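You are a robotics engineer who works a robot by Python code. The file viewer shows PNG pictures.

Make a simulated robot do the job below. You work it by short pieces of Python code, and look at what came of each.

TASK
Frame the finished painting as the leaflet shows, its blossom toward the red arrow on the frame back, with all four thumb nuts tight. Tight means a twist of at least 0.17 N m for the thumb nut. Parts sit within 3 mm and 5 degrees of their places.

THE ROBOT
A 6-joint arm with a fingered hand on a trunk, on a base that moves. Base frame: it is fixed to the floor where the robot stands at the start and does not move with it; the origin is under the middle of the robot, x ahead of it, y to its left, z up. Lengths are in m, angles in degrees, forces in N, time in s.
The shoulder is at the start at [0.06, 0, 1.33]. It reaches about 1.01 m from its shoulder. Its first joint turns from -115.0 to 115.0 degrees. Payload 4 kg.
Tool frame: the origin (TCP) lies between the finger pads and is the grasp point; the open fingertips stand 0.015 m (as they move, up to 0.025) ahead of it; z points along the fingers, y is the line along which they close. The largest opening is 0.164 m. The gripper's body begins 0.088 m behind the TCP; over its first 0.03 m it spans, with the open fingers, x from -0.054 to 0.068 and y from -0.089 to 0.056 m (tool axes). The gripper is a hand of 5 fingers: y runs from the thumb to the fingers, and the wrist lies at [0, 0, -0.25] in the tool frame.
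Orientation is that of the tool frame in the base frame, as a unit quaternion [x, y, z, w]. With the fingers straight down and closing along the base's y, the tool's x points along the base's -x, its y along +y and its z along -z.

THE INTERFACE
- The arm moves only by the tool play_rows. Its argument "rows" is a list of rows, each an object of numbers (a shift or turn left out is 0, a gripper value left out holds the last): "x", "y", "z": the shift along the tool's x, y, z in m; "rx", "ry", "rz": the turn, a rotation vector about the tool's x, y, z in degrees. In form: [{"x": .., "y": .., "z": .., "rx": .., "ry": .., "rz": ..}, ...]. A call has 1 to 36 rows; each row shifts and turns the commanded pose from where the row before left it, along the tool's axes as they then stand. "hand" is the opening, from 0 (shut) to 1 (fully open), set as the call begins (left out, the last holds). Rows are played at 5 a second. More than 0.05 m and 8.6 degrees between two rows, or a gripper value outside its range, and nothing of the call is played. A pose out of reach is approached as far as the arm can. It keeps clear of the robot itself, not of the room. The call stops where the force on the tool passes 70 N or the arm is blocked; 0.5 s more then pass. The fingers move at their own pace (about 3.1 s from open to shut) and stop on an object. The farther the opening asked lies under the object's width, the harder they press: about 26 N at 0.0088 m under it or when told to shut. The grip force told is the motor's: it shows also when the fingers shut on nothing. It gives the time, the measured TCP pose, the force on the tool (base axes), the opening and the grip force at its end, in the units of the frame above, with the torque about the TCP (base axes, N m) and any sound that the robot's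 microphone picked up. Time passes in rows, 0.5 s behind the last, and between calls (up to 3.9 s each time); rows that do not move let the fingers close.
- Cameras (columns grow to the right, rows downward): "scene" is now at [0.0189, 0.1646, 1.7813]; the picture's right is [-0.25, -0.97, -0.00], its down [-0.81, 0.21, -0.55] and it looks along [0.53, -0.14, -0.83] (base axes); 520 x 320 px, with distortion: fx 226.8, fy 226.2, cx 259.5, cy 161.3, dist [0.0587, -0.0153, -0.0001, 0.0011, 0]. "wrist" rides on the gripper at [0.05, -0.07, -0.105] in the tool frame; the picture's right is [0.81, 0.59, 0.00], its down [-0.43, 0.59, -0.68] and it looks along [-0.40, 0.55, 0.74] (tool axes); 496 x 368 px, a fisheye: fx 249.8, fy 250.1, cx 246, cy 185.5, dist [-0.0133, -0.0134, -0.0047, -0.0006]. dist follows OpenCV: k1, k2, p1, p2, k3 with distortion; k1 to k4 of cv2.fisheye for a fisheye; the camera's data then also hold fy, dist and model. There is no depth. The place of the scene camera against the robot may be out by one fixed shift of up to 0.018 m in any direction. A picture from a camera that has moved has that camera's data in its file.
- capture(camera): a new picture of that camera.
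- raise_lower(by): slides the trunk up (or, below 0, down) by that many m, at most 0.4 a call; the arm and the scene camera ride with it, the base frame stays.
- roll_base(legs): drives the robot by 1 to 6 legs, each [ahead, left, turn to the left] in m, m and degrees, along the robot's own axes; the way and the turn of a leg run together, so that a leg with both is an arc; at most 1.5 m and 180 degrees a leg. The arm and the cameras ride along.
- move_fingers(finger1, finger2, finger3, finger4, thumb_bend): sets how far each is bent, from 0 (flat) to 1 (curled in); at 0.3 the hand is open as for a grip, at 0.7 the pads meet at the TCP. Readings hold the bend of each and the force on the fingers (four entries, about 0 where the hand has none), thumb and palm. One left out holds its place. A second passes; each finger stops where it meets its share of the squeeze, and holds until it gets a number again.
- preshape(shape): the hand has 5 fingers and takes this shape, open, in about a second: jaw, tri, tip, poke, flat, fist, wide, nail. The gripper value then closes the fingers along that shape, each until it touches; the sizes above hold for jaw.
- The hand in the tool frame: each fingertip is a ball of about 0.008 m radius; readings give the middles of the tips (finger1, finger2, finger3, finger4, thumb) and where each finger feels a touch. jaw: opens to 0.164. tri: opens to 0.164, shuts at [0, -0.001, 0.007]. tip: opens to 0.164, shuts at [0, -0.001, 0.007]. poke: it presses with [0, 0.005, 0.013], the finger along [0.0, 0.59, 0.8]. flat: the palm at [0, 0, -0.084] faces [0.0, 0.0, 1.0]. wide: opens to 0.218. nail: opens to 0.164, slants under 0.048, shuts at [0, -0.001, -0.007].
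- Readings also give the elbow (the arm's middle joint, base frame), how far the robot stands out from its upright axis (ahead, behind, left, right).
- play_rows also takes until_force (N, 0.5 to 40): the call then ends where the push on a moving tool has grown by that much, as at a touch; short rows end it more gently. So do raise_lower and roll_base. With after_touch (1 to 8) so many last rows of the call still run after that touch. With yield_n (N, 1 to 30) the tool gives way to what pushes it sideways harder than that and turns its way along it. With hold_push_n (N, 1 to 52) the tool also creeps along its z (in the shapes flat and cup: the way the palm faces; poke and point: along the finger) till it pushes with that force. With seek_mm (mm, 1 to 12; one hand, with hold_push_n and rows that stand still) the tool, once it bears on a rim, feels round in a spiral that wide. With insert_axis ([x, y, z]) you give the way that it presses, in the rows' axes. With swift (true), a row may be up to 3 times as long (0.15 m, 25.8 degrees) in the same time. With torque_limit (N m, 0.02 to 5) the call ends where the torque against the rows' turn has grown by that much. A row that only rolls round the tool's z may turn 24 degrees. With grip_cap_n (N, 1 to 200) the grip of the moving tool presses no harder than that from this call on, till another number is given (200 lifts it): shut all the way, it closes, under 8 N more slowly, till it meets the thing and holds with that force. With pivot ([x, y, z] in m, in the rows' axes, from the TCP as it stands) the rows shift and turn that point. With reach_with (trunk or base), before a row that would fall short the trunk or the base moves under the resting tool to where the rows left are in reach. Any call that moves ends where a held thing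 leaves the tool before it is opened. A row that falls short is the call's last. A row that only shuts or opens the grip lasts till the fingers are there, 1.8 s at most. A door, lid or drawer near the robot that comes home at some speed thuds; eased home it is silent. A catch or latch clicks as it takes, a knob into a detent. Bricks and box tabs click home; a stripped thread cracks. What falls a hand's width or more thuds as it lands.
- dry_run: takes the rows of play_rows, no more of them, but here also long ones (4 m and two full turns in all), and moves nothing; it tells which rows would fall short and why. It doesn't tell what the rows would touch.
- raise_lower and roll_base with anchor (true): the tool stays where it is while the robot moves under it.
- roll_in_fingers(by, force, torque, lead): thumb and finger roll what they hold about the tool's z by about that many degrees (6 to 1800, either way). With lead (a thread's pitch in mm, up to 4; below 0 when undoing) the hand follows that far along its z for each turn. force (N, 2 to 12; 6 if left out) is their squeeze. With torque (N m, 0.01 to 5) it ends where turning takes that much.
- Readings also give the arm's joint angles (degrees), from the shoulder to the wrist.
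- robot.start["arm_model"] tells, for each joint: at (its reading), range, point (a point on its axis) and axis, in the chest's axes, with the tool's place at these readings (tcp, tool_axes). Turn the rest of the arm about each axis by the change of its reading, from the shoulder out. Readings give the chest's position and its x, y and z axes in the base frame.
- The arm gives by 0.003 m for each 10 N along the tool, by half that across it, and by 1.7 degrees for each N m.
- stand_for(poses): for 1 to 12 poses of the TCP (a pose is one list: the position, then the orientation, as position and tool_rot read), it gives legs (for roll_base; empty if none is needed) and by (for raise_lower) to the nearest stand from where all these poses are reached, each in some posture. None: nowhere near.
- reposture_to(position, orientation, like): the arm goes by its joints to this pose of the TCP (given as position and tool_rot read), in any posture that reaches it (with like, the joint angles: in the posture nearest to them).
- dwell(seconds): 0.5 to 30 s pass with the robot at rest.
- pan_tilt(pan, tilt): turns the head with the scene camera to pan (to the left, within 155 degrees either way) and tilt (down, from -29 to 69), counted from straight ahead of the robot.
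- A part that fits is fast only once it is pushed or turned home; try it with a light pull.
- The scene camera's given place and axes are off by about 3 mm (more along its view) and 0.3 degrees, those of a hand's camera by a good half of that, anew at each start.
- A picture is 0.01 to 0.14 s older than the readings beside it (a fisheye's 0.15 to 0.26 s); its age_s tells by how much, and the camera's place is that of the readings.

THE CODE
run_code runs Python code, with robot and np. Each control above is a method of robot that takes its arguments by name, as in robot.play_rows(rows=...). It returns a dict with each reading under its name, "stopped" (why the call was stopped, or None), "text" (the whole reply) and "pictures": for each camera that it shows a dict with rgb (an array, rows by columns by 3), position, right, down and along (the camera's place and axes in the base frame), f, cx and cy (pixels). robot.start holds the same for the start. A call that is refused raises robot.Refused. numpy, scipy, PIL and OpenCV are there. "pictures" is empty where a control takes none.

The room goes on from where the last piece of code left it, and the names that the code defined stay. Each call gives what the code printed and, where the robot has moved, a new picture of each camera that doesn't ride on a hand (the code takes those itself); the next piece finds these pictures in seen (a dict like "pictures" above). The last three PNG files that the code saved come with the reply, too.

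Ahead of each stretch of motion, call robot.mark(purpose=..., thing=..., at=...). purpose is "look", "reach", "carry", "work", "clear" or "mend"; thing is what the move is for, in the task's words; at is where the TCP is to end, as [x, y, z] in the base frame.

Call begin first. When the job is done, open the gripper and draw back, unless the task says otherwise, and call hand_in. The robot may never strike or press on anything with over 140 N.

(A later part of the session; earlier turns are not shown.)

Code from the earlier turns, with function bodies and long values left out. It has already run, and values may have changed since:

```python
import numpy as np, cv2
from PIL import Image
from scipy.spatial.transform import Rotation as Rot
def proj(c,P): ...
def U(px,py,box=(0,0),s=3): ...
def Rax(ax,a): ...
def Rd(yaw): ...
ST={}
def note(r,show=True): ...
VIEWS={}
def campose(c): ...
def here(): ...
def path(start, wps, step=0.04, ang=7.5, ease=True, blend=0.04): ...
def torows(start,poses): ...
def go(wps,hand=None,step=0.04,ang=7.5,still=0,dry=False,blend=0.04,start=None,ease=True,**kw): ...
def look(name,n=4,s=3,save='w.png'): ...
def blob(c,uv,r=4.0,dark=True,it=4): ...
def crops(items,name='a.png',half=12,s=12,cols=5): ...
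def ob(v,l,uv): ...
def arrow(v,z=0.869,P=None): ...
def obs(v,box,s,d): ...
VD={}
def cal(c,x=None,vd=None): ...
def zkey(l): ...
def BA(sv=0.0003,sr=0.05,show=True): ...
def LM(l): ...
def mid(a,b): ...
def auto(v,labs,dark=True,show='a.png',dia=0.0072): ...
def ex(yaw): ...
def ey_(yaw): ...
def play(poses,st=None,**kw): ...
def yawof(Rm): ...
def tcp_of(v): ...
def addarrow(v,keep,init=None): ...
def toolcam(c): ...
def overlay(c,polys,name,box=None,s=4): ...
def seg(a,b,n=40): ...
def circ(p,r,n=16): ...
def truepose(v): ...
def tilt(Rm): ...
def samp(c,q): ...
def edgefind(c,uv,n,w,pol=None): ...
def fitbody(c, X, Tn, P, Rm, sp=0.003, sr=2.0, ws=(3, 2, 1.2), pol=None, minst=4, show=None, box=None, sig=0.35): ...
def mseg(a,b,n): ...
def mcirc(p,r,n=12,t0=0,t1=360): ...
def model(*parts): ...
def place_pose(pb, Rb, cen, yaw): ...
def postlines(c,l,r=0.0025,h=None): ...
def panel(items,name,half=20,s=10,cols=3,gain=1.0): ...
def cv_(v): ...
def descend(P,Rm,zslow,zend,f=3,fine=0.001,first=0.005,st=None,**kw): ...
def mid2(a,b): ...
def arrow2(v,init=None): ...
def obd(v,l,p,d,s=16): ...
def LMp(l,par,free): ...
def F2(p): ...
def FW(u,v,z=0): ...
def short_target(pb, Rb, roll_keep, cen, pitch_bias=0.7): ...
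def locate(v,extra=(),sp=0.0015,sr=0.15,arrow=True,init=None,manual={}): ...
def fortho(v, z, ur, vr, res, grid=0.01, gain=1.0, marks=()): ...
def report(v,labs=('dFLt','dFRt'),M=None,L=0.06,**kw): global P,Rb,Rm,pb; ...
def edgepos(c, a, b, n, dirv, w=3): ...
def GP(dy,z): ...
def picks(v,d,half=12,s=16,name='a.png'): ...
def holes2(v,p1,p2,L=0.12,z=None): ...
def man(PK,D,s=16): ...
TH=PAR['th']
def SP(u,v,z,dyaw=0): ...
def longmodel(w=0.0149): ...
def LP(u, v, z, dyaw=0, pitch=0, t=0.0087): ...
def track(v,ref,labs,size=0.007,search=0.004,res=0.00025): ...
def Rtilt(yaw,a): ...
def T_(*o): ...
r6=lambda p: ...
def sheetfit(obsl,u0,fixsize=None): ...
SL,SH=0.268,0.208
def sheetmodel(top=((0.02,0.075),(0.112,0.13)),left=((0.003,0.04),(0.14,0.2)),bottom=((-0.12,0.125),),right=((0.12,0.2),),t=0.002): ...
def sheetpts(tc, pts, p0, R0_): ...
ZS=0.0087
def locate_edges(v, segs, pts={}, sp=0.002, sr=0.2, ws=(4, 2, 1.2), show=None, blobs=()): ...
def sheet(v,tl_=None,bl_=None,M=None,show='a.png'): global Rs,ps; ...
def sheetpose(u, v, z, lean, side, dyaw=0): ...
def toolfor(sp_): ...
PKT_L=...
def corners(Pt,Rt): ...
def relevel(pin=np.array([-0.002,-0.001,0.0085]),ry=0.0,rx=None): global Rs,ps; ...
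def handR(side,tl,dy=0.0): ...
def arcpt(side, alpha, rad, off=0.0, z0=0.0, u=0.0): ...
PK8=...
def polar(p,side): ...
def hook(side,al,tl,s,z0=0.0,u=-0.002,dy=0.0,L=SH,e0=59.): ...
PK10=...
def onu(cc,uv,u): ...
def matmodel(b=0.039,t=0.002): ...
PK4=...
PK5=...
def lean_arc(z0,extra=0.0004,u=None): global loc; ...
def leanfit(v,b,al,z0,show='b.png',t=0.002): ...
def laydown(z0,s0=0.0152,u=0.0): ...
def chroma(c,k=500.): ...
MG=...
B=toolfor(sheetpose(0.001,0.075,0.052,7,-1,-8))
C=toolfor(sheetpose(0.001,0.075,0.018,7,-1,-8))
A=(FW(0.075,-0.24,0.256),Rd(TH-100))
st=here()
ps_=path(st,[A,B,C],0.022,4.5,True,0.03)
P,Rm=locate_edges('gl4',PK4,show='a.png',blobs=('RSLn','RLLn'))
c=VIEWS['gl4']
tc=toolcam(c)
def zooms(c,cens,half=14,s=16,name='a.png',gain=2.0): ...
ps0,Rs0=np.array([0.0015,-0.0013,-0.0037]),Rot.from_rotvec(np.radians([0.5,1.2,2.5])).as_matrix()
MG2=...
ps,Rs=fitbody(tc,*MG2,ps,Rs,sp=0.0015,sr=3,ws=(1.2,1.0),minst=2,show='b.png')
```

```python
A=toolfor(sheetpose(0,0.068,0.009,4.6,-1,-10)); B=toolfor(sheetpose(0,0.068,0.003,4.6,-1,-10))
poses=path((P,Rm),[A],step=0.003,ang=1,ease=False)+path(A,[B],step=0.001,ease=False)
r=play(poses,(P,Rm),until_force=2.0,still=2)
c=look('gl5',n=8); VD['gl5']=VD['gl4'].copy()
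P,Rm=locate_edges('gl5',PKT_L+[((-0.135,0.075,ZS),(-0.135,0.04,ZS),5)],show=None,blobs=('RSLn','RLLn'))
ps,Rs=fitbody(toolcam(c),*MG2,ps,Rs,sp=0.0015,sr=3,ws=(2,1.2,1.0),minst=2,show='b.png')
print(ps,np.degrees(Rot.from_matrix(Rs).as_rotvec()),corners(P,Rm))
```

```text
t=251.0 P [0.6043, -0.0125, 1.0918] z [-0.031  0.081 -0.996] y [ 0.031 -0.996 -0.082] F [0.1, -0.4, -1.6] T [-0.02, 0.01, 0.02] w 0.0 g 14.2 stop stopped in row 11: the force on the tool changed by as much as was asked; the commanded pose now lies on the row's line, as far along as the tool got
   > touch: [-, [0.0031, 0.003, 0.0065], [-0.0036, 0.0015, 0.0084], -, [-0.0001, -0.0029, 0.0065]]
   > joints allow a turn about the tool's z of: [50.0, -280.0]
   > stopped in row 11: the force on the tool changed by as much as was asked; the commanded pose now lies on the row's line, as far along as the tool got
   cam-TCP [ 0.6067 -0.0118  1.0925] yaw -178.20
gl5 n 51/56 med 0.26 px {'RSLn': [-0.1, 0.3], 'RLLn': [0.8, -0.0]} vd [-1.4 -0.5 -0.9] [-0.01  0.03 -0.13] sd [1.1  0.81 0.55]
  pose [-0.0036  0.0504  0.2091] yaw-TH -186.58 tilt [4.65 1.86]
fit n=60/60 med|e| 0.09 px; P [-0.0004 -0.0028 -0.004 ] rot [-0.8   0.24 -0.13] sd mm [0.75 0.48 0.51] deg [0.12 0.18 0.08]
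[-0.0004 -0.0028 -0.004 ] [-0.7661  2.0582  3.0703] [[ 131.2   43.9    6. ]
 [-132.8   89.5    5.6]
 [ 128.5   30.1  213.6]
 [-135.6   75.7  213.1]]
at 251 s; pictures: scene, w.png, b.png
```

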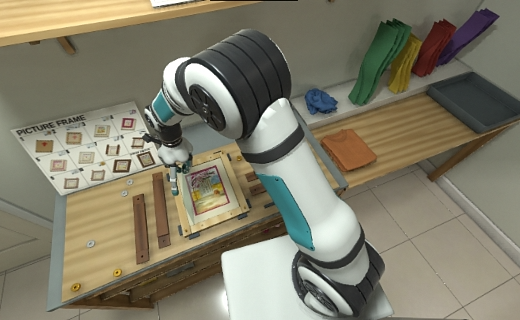

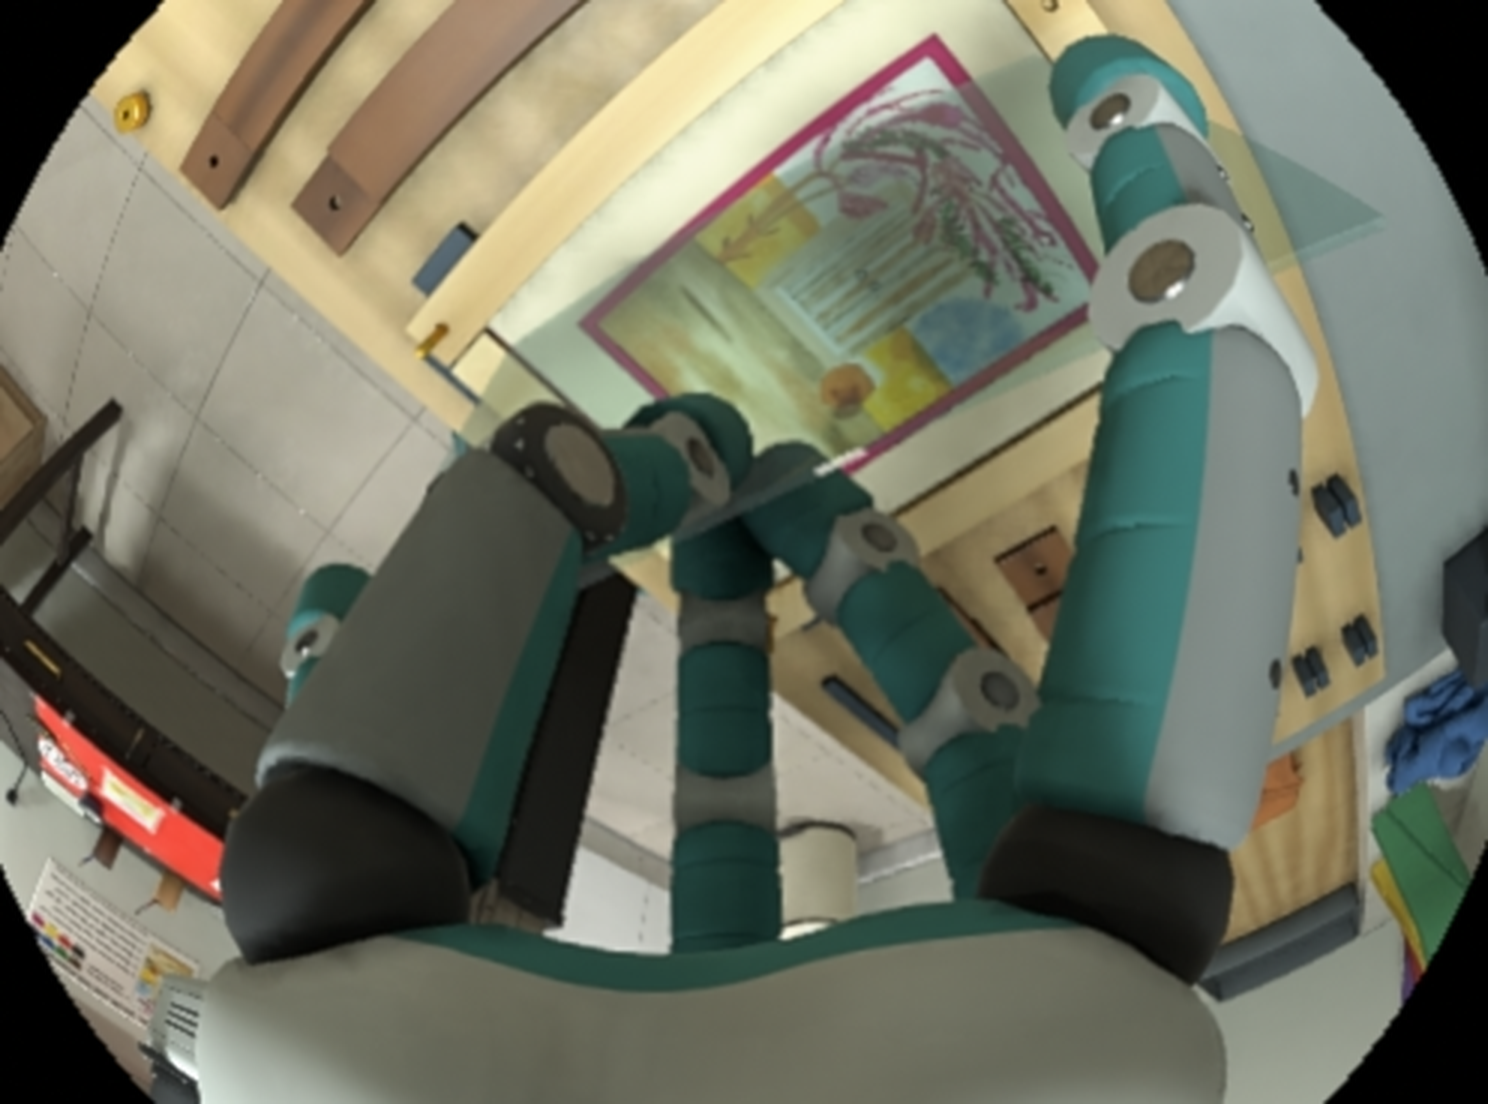

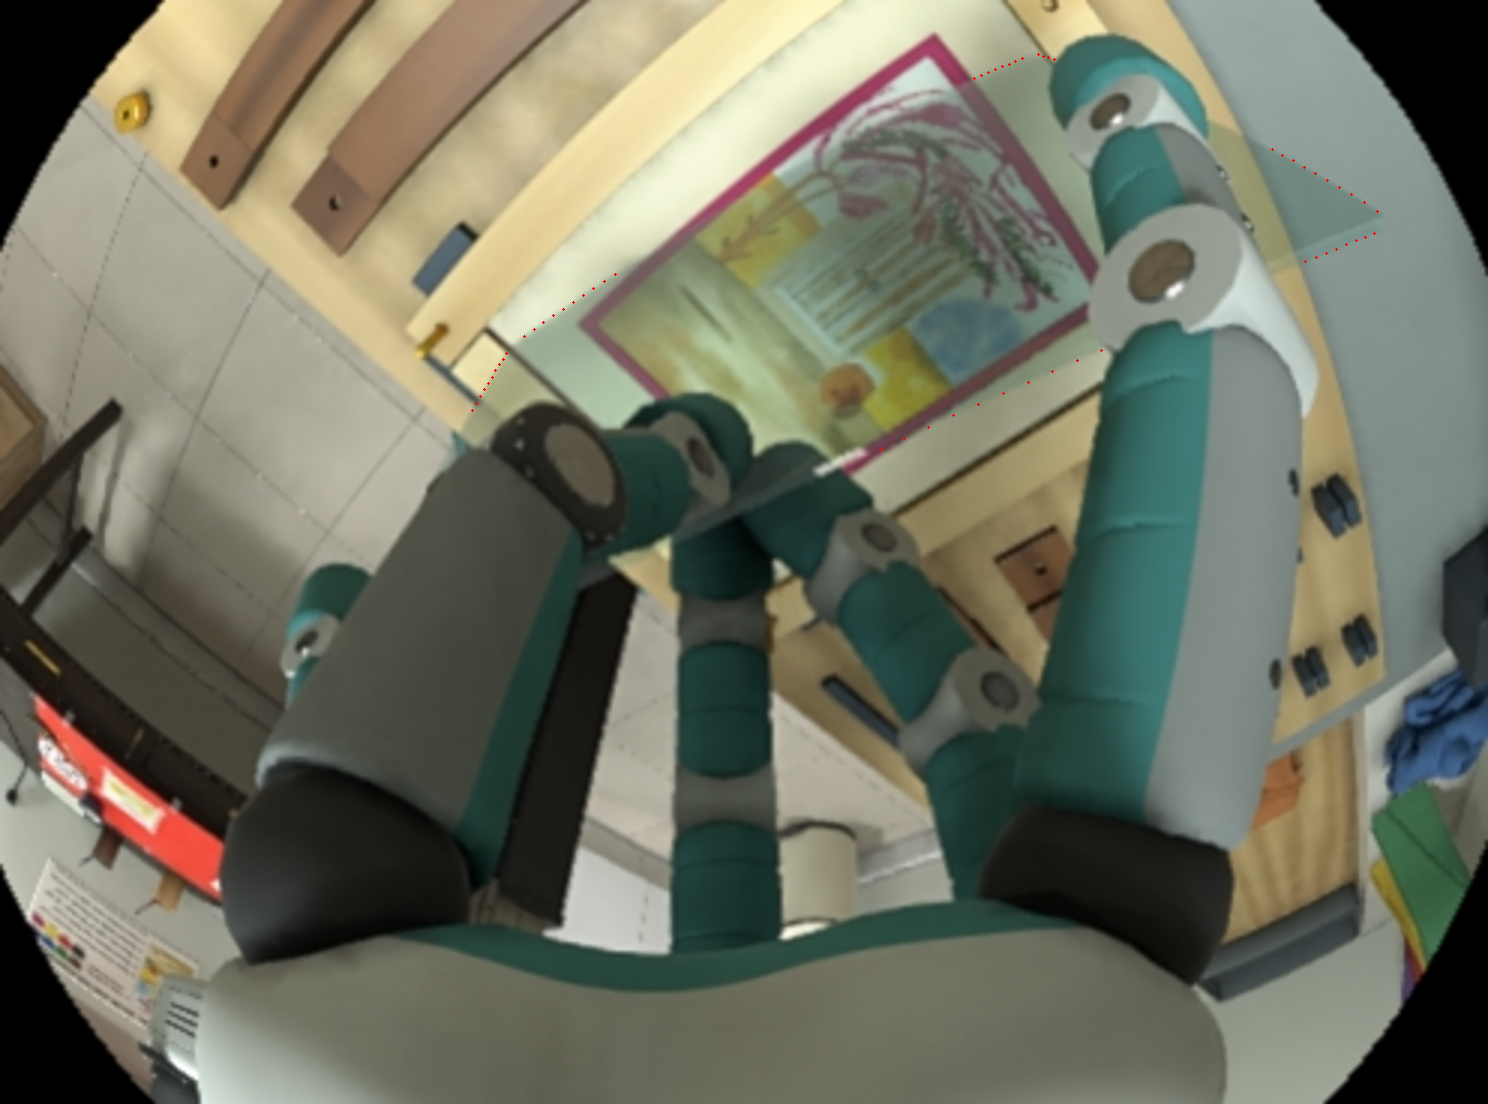

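```python
A=toolfor(sheetpose(0,0.072,0.0064,3.9,-1,-8.5)); C=toolfor(sheetpose(0,0.094,0.0064,3.9,-1,-2)); D=toolfor(sheetpose(0,0.106,0.0063,3.9,-1,0))
poses=path((P,Rm),[A,C,D],0.004,1.3,True,0.004)
r=play(poses,(P,Rm),until_force=3,still=2)
c=look('gl6',n=8); VD['gl6']=VD['gl5'].copy()
P,Rm=locate_edges('gl6',PK5,show='a.png',blobs=('RSLn','RLLn'))
ps,Rs=fitbody(toolcam(c),*MG2,ps,Rs,sp=0.0015,sr=3,ws=(2,1.2,1.0),minst=2,show='b.png')
print(ps,np.degrees(Rot.from_matrix(Rs).as_rotvec()),corners(P,Rm))
```

```text
t=254.3 P [0.6039, 0.024, 1.0922] z [-0.044  0.076 -0.996] y [ 0.199 -0.976 -0.083] F [0.0, -0.3, -1.5] T [-0.04, 0.0, -0.02] w 0.0 g 13.6 stop None
   > mean force: [-0.08, -0.05, -1.5]
   > touch: [-, [0.0033, 0.0017, 0.0066], [-0.0029, 0.0023, 0.0074], -, [0.0007, -0.0023, 0.0073]]
   > joints allow a turn about the tool's z of: [60.0, -280.0]
   cam-TCP [0.6053 0.0274 1.0924] yaw -168.37
gl6 n 49/56 med 0.34 px {'RSLn': [-0.0, 0.0], 'RLLn': [0.7, 0.1]} vd [-1.  -1.5  0.1] [-0.07 -0.    0.04] sd [1.13 0.72 0.66]
  pose [0.0012 0.088  0.2099] yaw-TH -176.59 tilt [4.29 2.52]
fit n=60/60 med|e| 0.25 px; P [ 0.0005 -0.0024 -0.0029] rot [ 0.06  0.13 -0.16] sd mm [1.17 0.71 0.86] deg [0.18 0.24 0.14]
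[ 0.0005 -0.0024 -0.0029] [-0.6991  2.1873  2.9136] [[ 136.9  105.4    6.4]
 [-131.   103.9    4.7]
 [ 135.7   91.   213.9]
 [-132.3   89.4  212.2]]
at 254 s; pictures: scene, w.png, a.png, b.png
```

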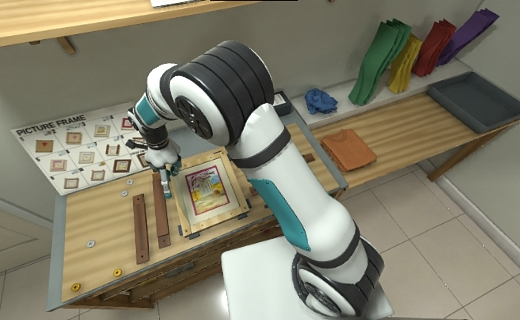

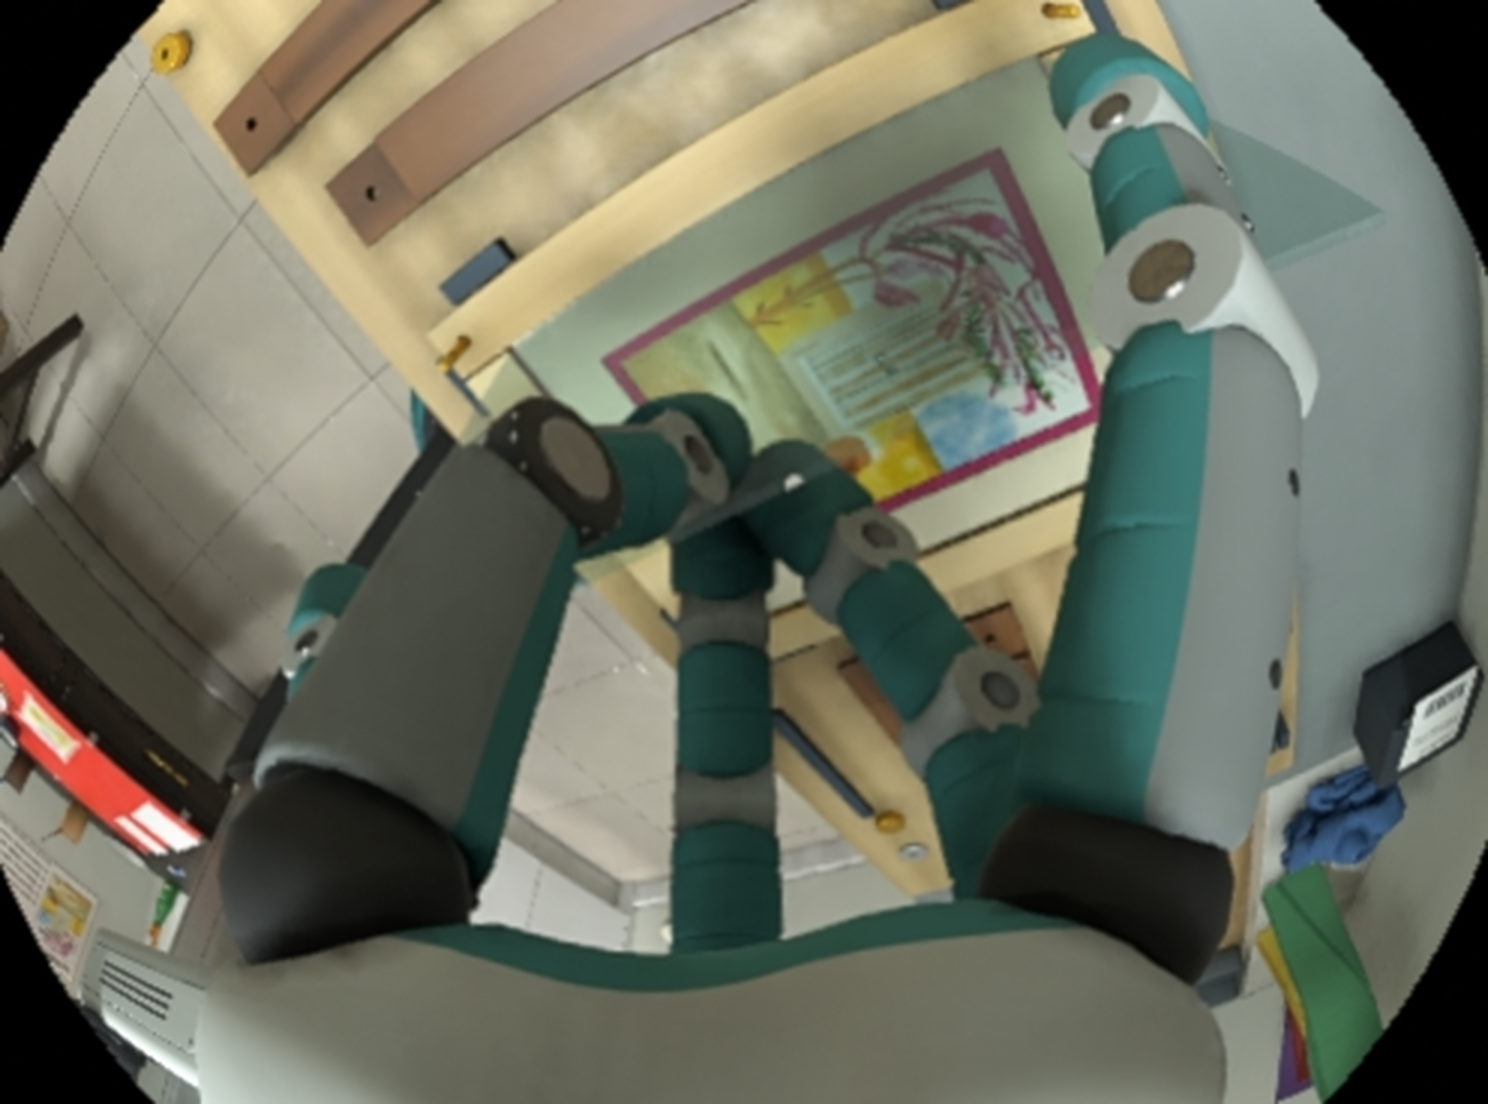

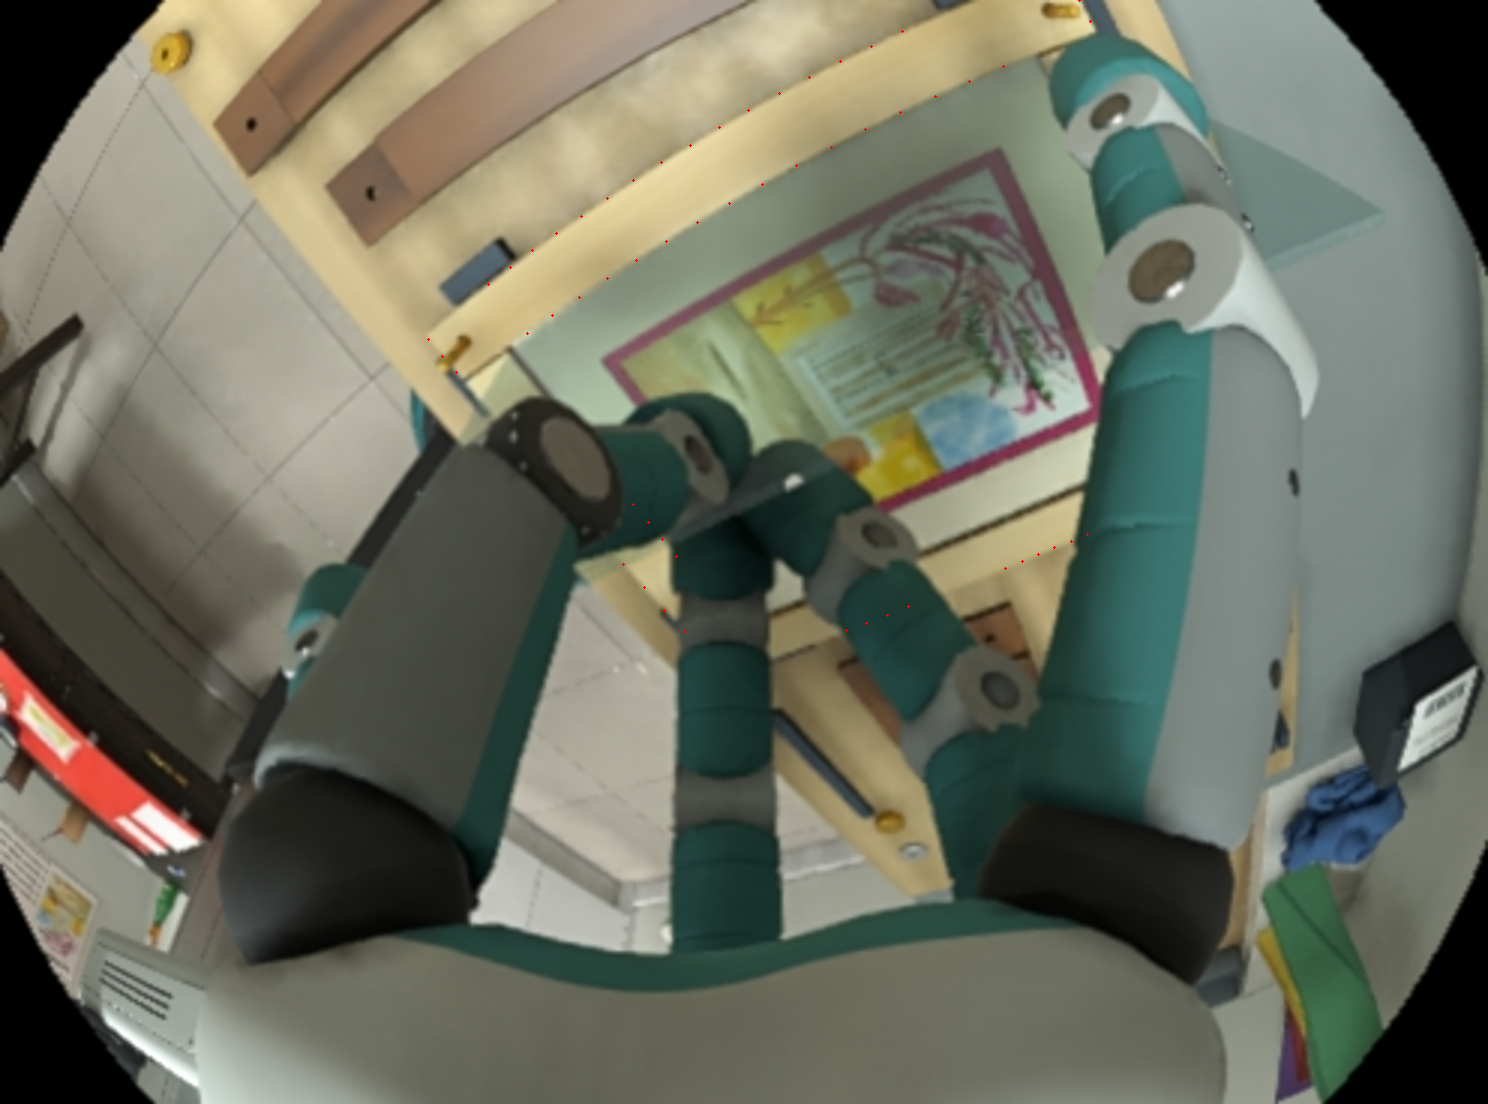

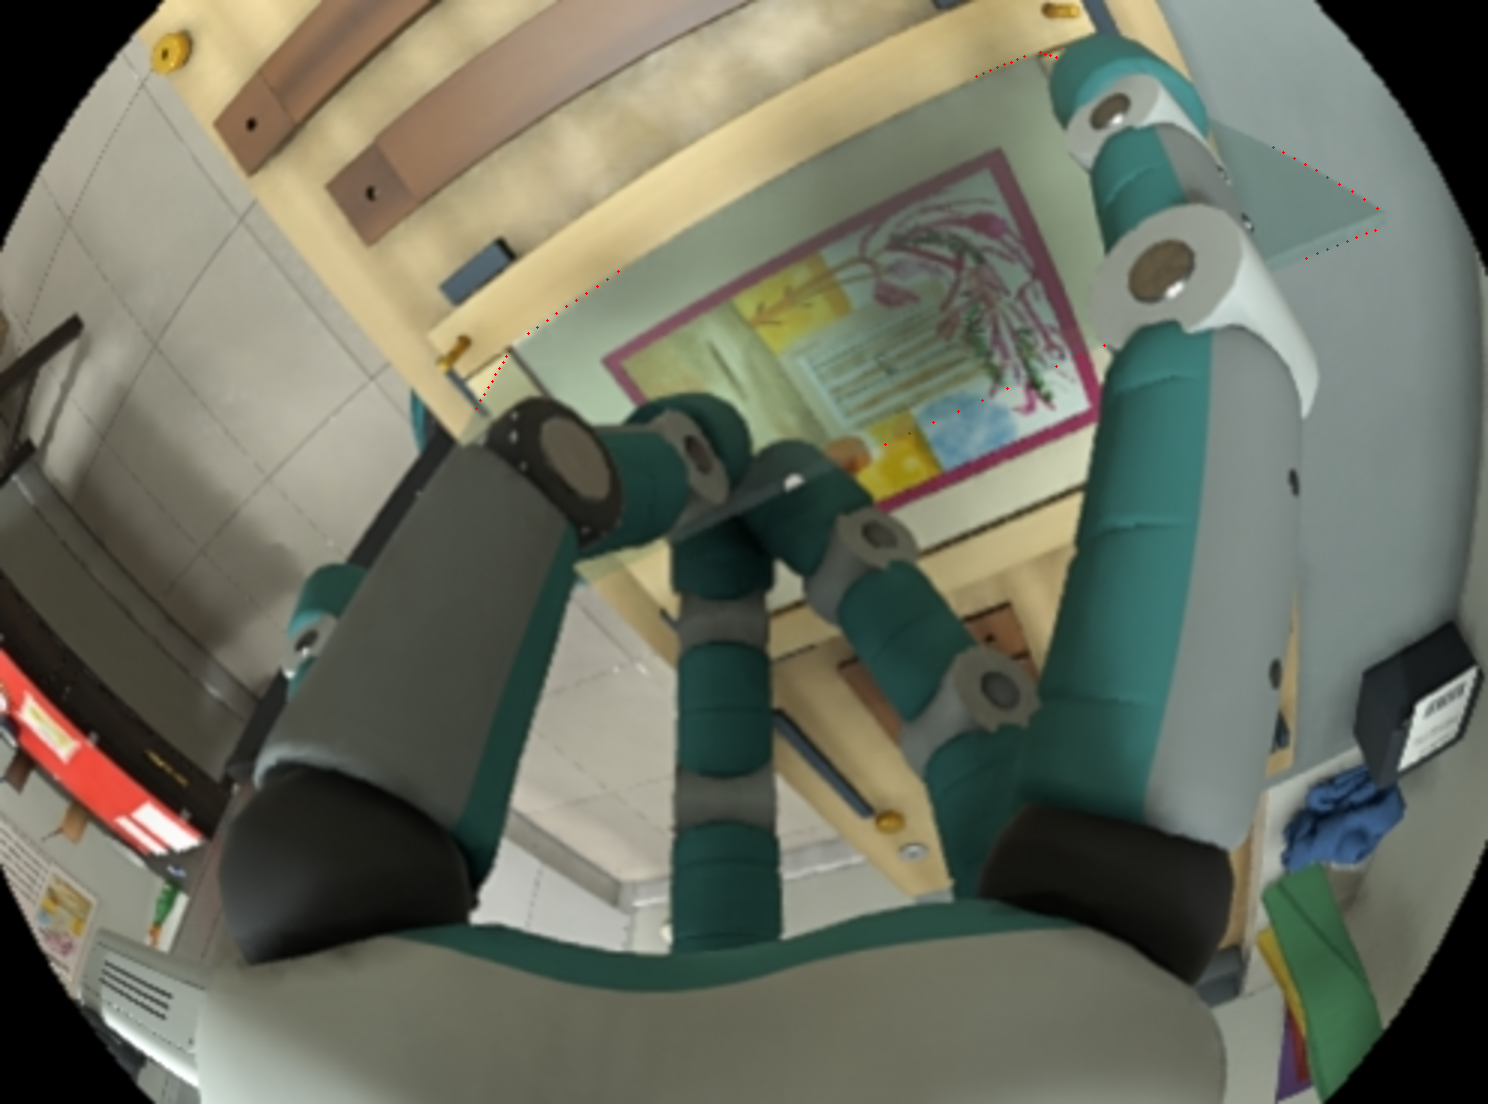

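```python
c=VIEWS['gl6']
zooms(c,[(1370,220),(1038,58),(512,348)],half=11,s=22,name='a.png',gain=2.2)
zooms(VIEWS['gl5'],[(1370,220),(1038,58),(512,348)],half=11,s=22,name='b.png',gain=2.2)
cc=cv_('gl6')
for n,X in {'far corner top':(0.135,0.105,ZS),'near corner top':(-0.135,0.105,ZS)}.items(): print(n,proj(cc,FW(*X)))
# keep the in-hand pose of the previous view, shifted by the top corner only
ps5,Rs5=np.array([-0.0004,-0.0028,-0.004]),Rot.from_rotvec(np.radians([-0.7661,2.0582,3.0703])).as_matrix()
ps_,Rs_=ps,Rs; ps,Rs=ps5,Rs5; print(corners(P,Rm)); tc=toolcam(c)
print([proj(tc,ps+Rs@np.array(X)) for X in [(SL/2,0,0),(SL/2,0,SH),(-SL/2,0,SH)]])
```

```text
box (445, 62)
box (335, 8)
box (159, 105)
box (445, 62)
box (335, 8)
box (159, 105)
far corner top [[344.54    17.6026]]
near corner top [[167.7422 115.9361]]
[[ 135.6  105.1    7.1]
 [-132.4  104.2    6.1]
 [ 134.8   90.9  214.7]
 [-133.2   90.   213.6]]
[array([[461.7689,  72.0797]]), array([[344.5132,  17.3328]]), array([[169.9365, 114.7144]])]
at 254 s; pictures: a.png, b.png
```

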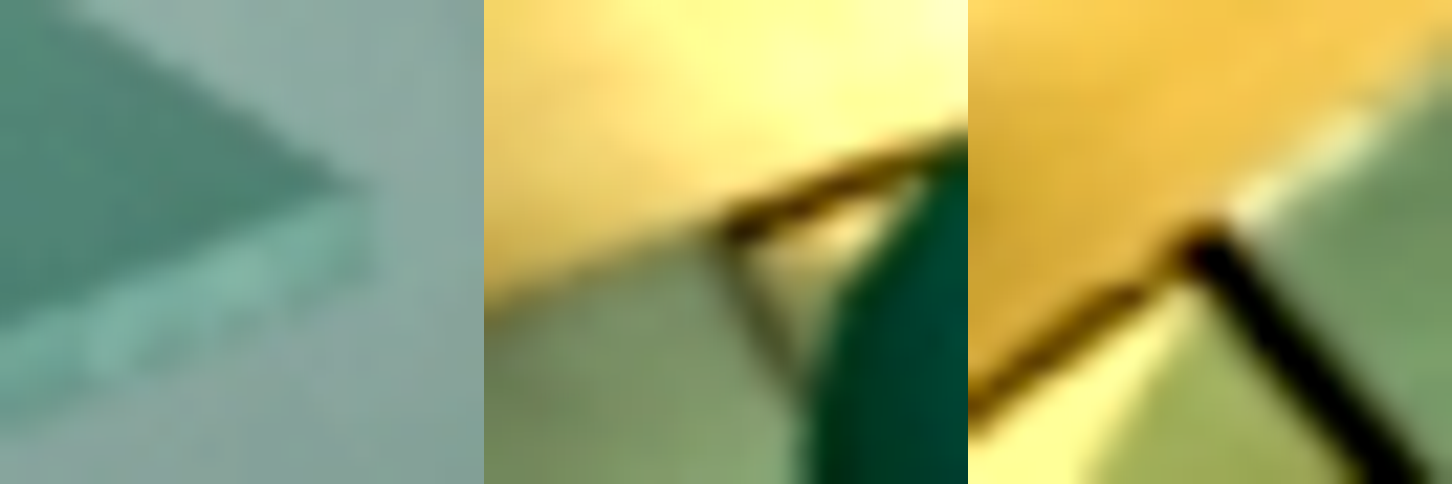

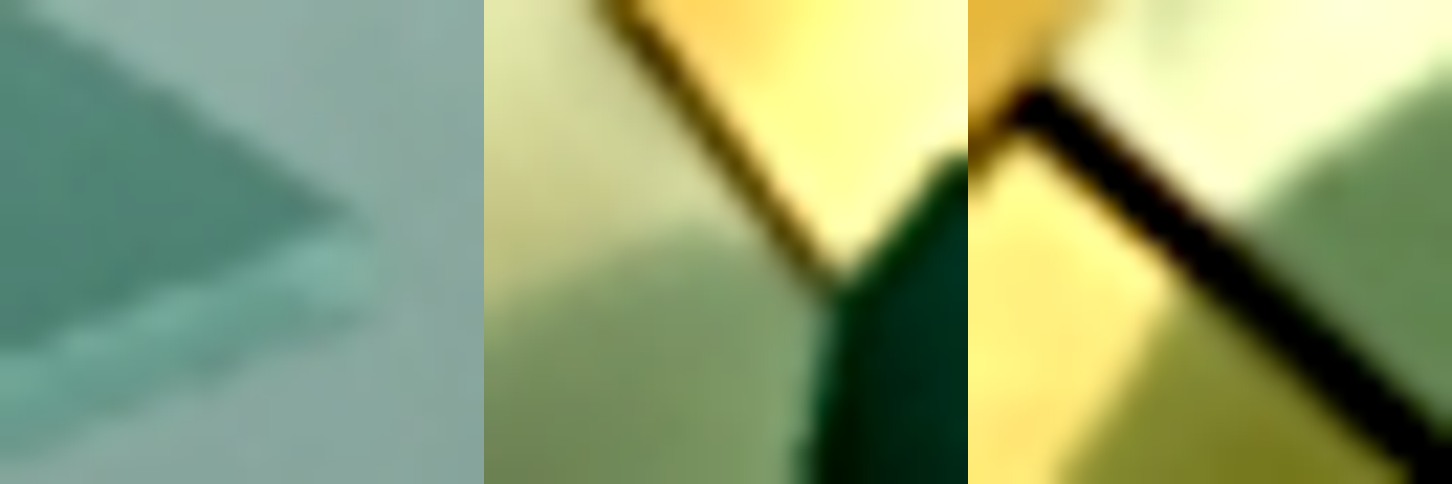

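```python
pin=np.array([0.0,-0.0003,0.0074]); loc=Rs.T@(pin-ps); print(loc,F2(P+Rm@pin))
P5,R5=truepose('gl5'); print('pinch at touch',F2(P5+R5@pin), F2(arcpt(-1,86.1,SH-loc[2],loc[1],0.0050,0)))
dy=3.0; wps=[]
for al,tl in [(85.5,5),(82,8),(78,11.5),(74,15),(69,19.5),(64,24)]:
    Rt=handR(-1,tl,dy)@Rax([0,1,0],-2.0*max(0,(al-70)/16)); wps.append((arcpt(-1,al,SH-loc[2],loc[1],0.0050,loc[0]-0.0003)-Rt@pin,Rt))
print(F2(P),[F2(w[0]).round(4).tolist() for w in wps],np.degrees(Rot.from_matrix(wps[0][1]@Rm.T).as_rotvec()))
```

```text
[0.0001 0.0023 0.0114] [0.001  0.0889 0.2026]
pinch at touch [-0.0037  0.0513  0.2018] [-0.      0.0893  0.2011]
[0.0012 0.088  0.2099] [[0.0001, 0.0863, 0.2083], [0.0, 0.074, 0.2069], [-0.0, 0.0601, 0.2044], [-0.0001, 0.0464, 0.2009], [-0.0002, 0.0296, 0.1953], [-0.0002, 0.0135, 0.1882]] [ 0.2636  0.1203 -0.2625]
at 254 s; pictures: none, as the robot has not moved
```

```python
r=go(wps,start=(P,Rm),step=0.006,ang=2,still=0,until_force=7,blend=0.003)
c=look('gl7',n=8); VD['gl7']=VD['gl6'].copy()
P,Rm=locate_edges('gl7',PK8,show=None,blobs=('RSLn','RLLn'))
zooms(c,[(1370,220),(1020,55),(490,348)],half=14,s=17,name='a.png',gain=2.2)
print('pinch',polar(P+Rm@pin,-1),ST['fingertips'])
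```

```text
t=258.3 P [0.6123, -0.0484, 1.0721] z [-0.055  0.404 -0.913] y [ 0.18  -0.896 -0.407] F [0.5, -2.6, 2.8] T [0.01, 0.04, 0.0] w 0.0 g 14.1 stop None
   > touch: [-, [0.0033, 0.002, 0.0071], [-0.0032, 0.001, 0.008], -, [0.0003, -0.0031, 0.0064]]
   > joints allow a turn about the tool's z of: [100.0, -240.0]
   cam-TCP [ 0.6132 -0.0488  1.072 ] err mm [-0.5 -0.6  1.3] deg [-0.07 -0.01 -0.24]
gl7 n 53/58 med 0.23 px {'RSLn': [-0.0, -0.1], 'RLLn': [0.6, 0.0]} vd [-0.5  0.9 -0.7] [ 0.16 -0.06  0.02] sd [1.05 0.92 0.64]
  pose [-0.001   0.0143  0.1886] yaw-TH -177.48 tilt [23.87  3.23]
box (442, 59)
box (326, 4)
box (149, 102)
pinch (np.float64(201.9), np.float64(64.3)) [[0.0894, -0.0288, 0.0043], [0.0054, 0.0044, 0.0068], [-0.0053, 0.0053, 0.008], [-0.088, -0.0293, 0.0049], [-0.0001, -0.0083, 0.0071]]
at 258 s; pictures: scene, w.png, a.png
```

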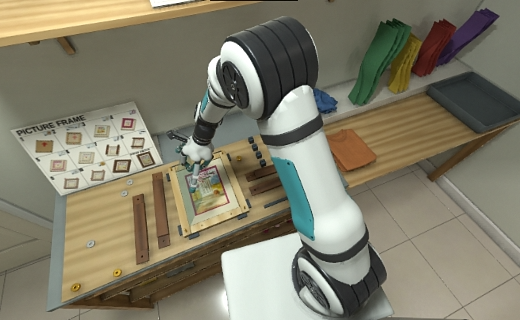

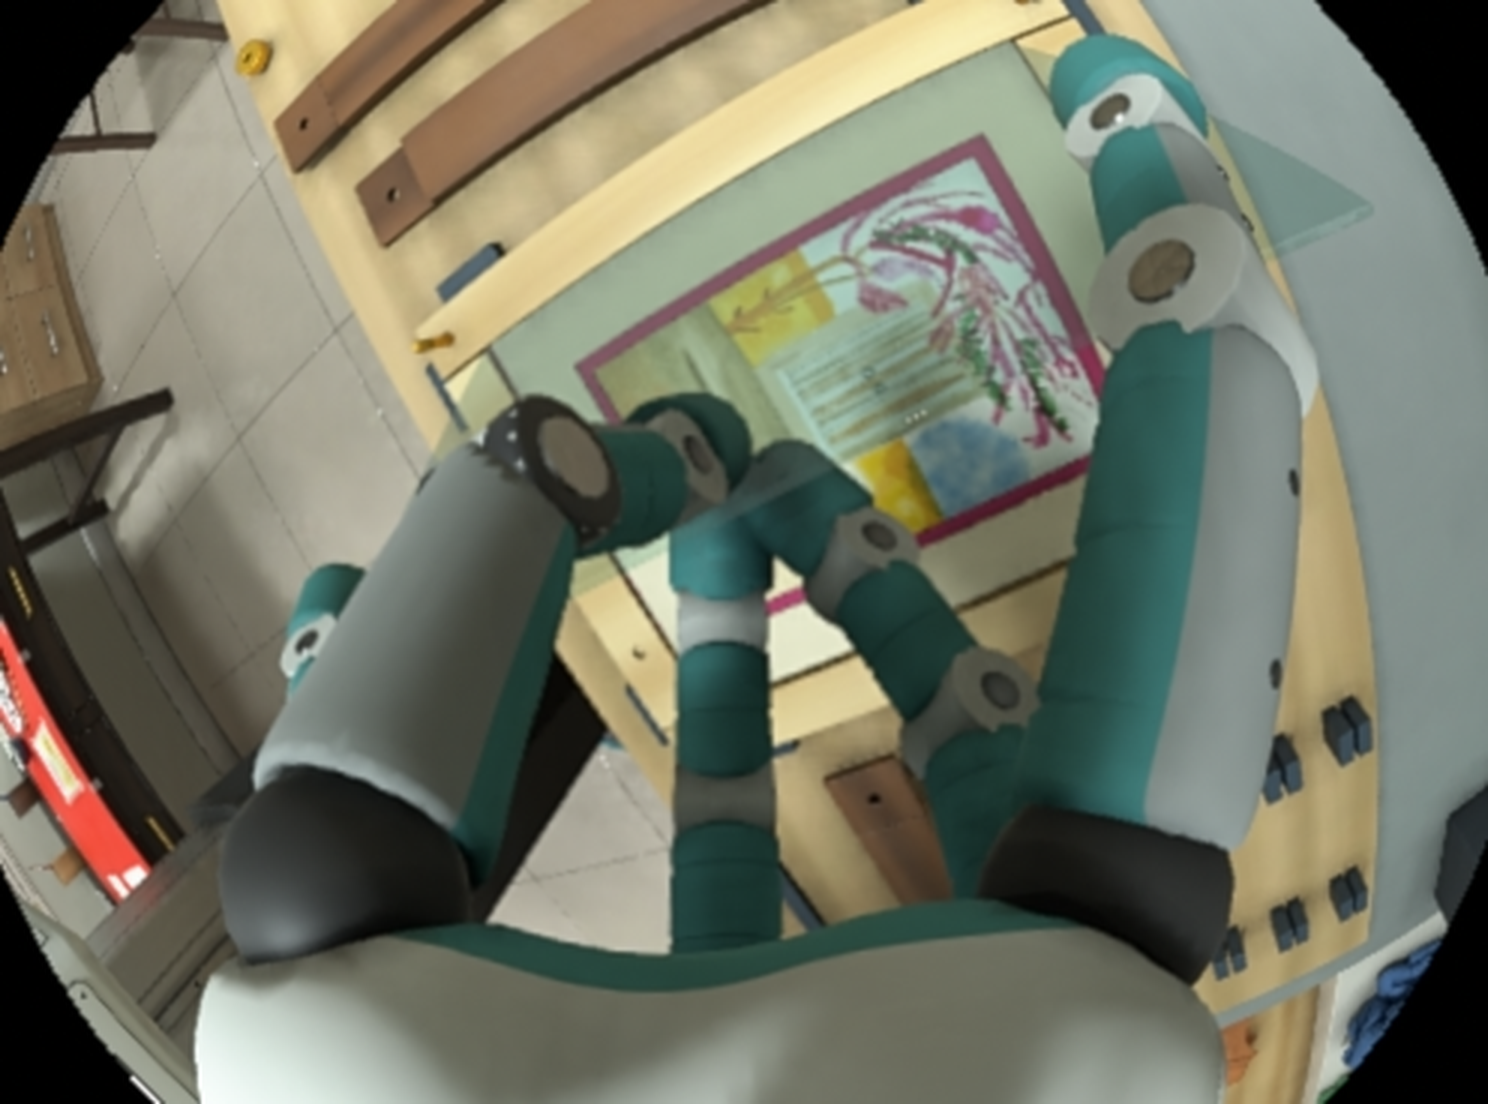

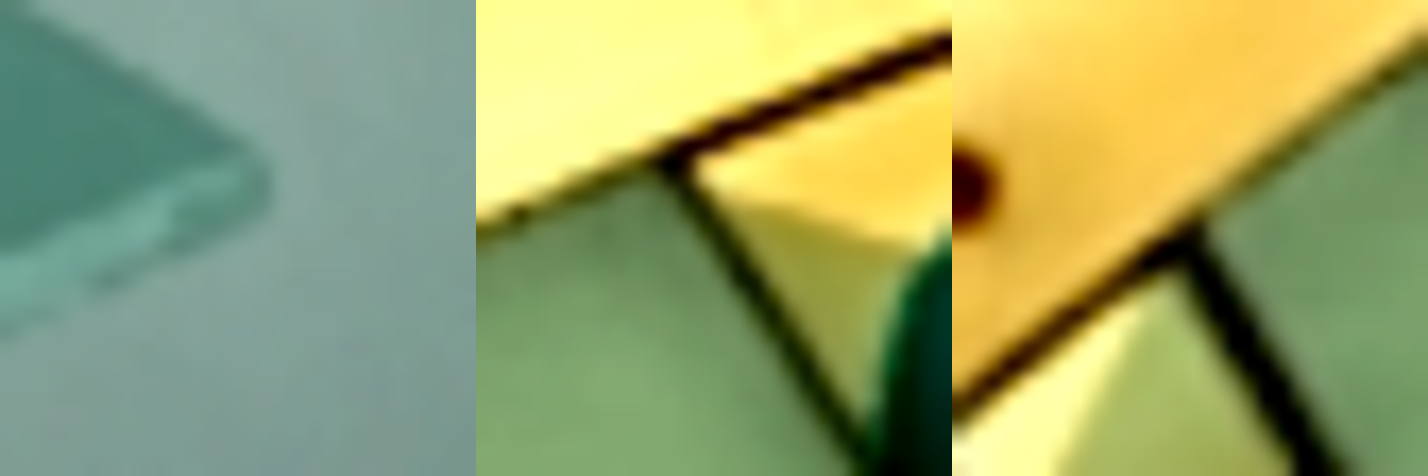

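```python
r=note(robot.move_fingers(thumb_bend=0.05,finger1=0.0,finger4=0.0)); print(r['bend'],r['fingertips'])
c=look('gl8',n=6,save='a.png'); VD['gl8']=VD['gl7'].copy()
P,Rm=locate_edges('gl8',PK8,show=None,blobs=('RSLn','RLLn'))
ft=np.array(r['fingertips']); tipc=np.array([0,min(ft[1,1],ft[2,1]),max(ft[1,2],ft[2,2])]); print(tipc,polar(P+Rm@tipc,-1))
z0=0.0053
plan=[(60,23.5,0.0132,2),(55,23,0.0136,1.5),(50,22,0.0140,1),(46,21,0.0143,0.5),(42,20,0.0145,0)]
wps=[hook(-1,al,tl,s,z0=z0,dy=dy,u=0.0) for al,tl,s,dy in plan]
print(F2(P),[F2(w[0]).round(4).tolist() for w in wps],[polar(w[0]+w[1]@tipc,-1) for w in wps])
r=go(wps,start=(P,Rm),step=0.006,ang=2,still=0,until_force=5,blend=0.003)
print(r['bend'],r['fingertips'])
c=look('gl9',n=6); VD['gl9']=VD['gl8'].copy()
P,Rm=locate_edges('gl9',PK10,blobs=())
```

```text
t=259.6 P [0.6121, -0.0478, 1.071] z [-0.055  0.404 -0.913] y [ 0.18  -0.896 -0.407] F [-0.1, -0.7, -0.8] T [-0.01, 0.03, 0.0] w 0.099 g 0.1 stop None
   > mean force: [0.03, -0.55, 0.65]
[0.09, 0.69, 0.69, 0.05, 0.61] [[0.1101, -0.0359, -0.0101], [0.0072, 0.006, 0.0065], [-0.007, 0.005, 0.0089], [-0.1107, -0.0356, -0.0099], [0.0002, -0.0522, 0.0165]]
gl8 n 49/58 med 0.19 px {'RSLn': [-0.0, 0.0], 'RLLn': [0.2, 0.1]} vd [-0.4  0.7 -0.6] [ 0.1  -0.05  0.06] sd [1.02 0.84 0.62]
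  pose [-0.0014  0.0147  0.1875] yaw-TH -177.57 tilt [23.82  3.07]
[0.     0.005  0.0089] (np.float64(199.4), np.float64(62.8))
[-0.0014  0.0147  0.1875] [[-0.0002, -0.0, 0.1802], [-0.0001, -0.0136, 0.1701], [-0.0001, -0.0261, 0.1589], [-0.0, -0.0353, 0.1492], [-0.0, -0.0438, 0.1389]] [(np.float64(200.4), np.float64(58.0)), (np.float64(199.8), np.float64(53.2)), (np.float64(199.1), np.float64(48.3)), (np.float64(198.6), np.float64(44.5)), (np.float64(198.1), np.float64(40.6))]
t=263.4 P [0.6243, -0.1057, 1.0218] z [-0.052  0.338 -0.94 ] y [ 0.135 -0.93  -0.342] F [-0.3, -0.4, 0.1] T [-0.01, 0.02, 0.01] w 0.1261 g 0.0 stop None
   > joints allow a turn about the tool's z of: [100.0, -240.0]
   cam-TCP [ 0.6233 -0.1054  1.0219] err mm [ 1.2 -0.4  0.4] deg [-0.1   0.14  0.01]
[0.08, 0.69, 0.69, 0.07, 0.0] [[0.1101, -0.0359, -0.0101], [0.0072, 0.006, 0.0065], [-0.007, 0.005, 0.0089], [-0.1107, -0.0356, -0.0099], [-0.0001, -0.1238, -0.0156]]
gl9 n 53/57 med 0.12 px {} vd [-0.8  1.  -0.9] [-0.04  0.03  0.02] sd [1.03 0.86 0.4 ]
  pose [ 0.0004 -0.0434  0.1385] yaw-TH -179.97 tilt [19.65  3.05]
at 263 s; pictures: scene, a.png, w.png
```

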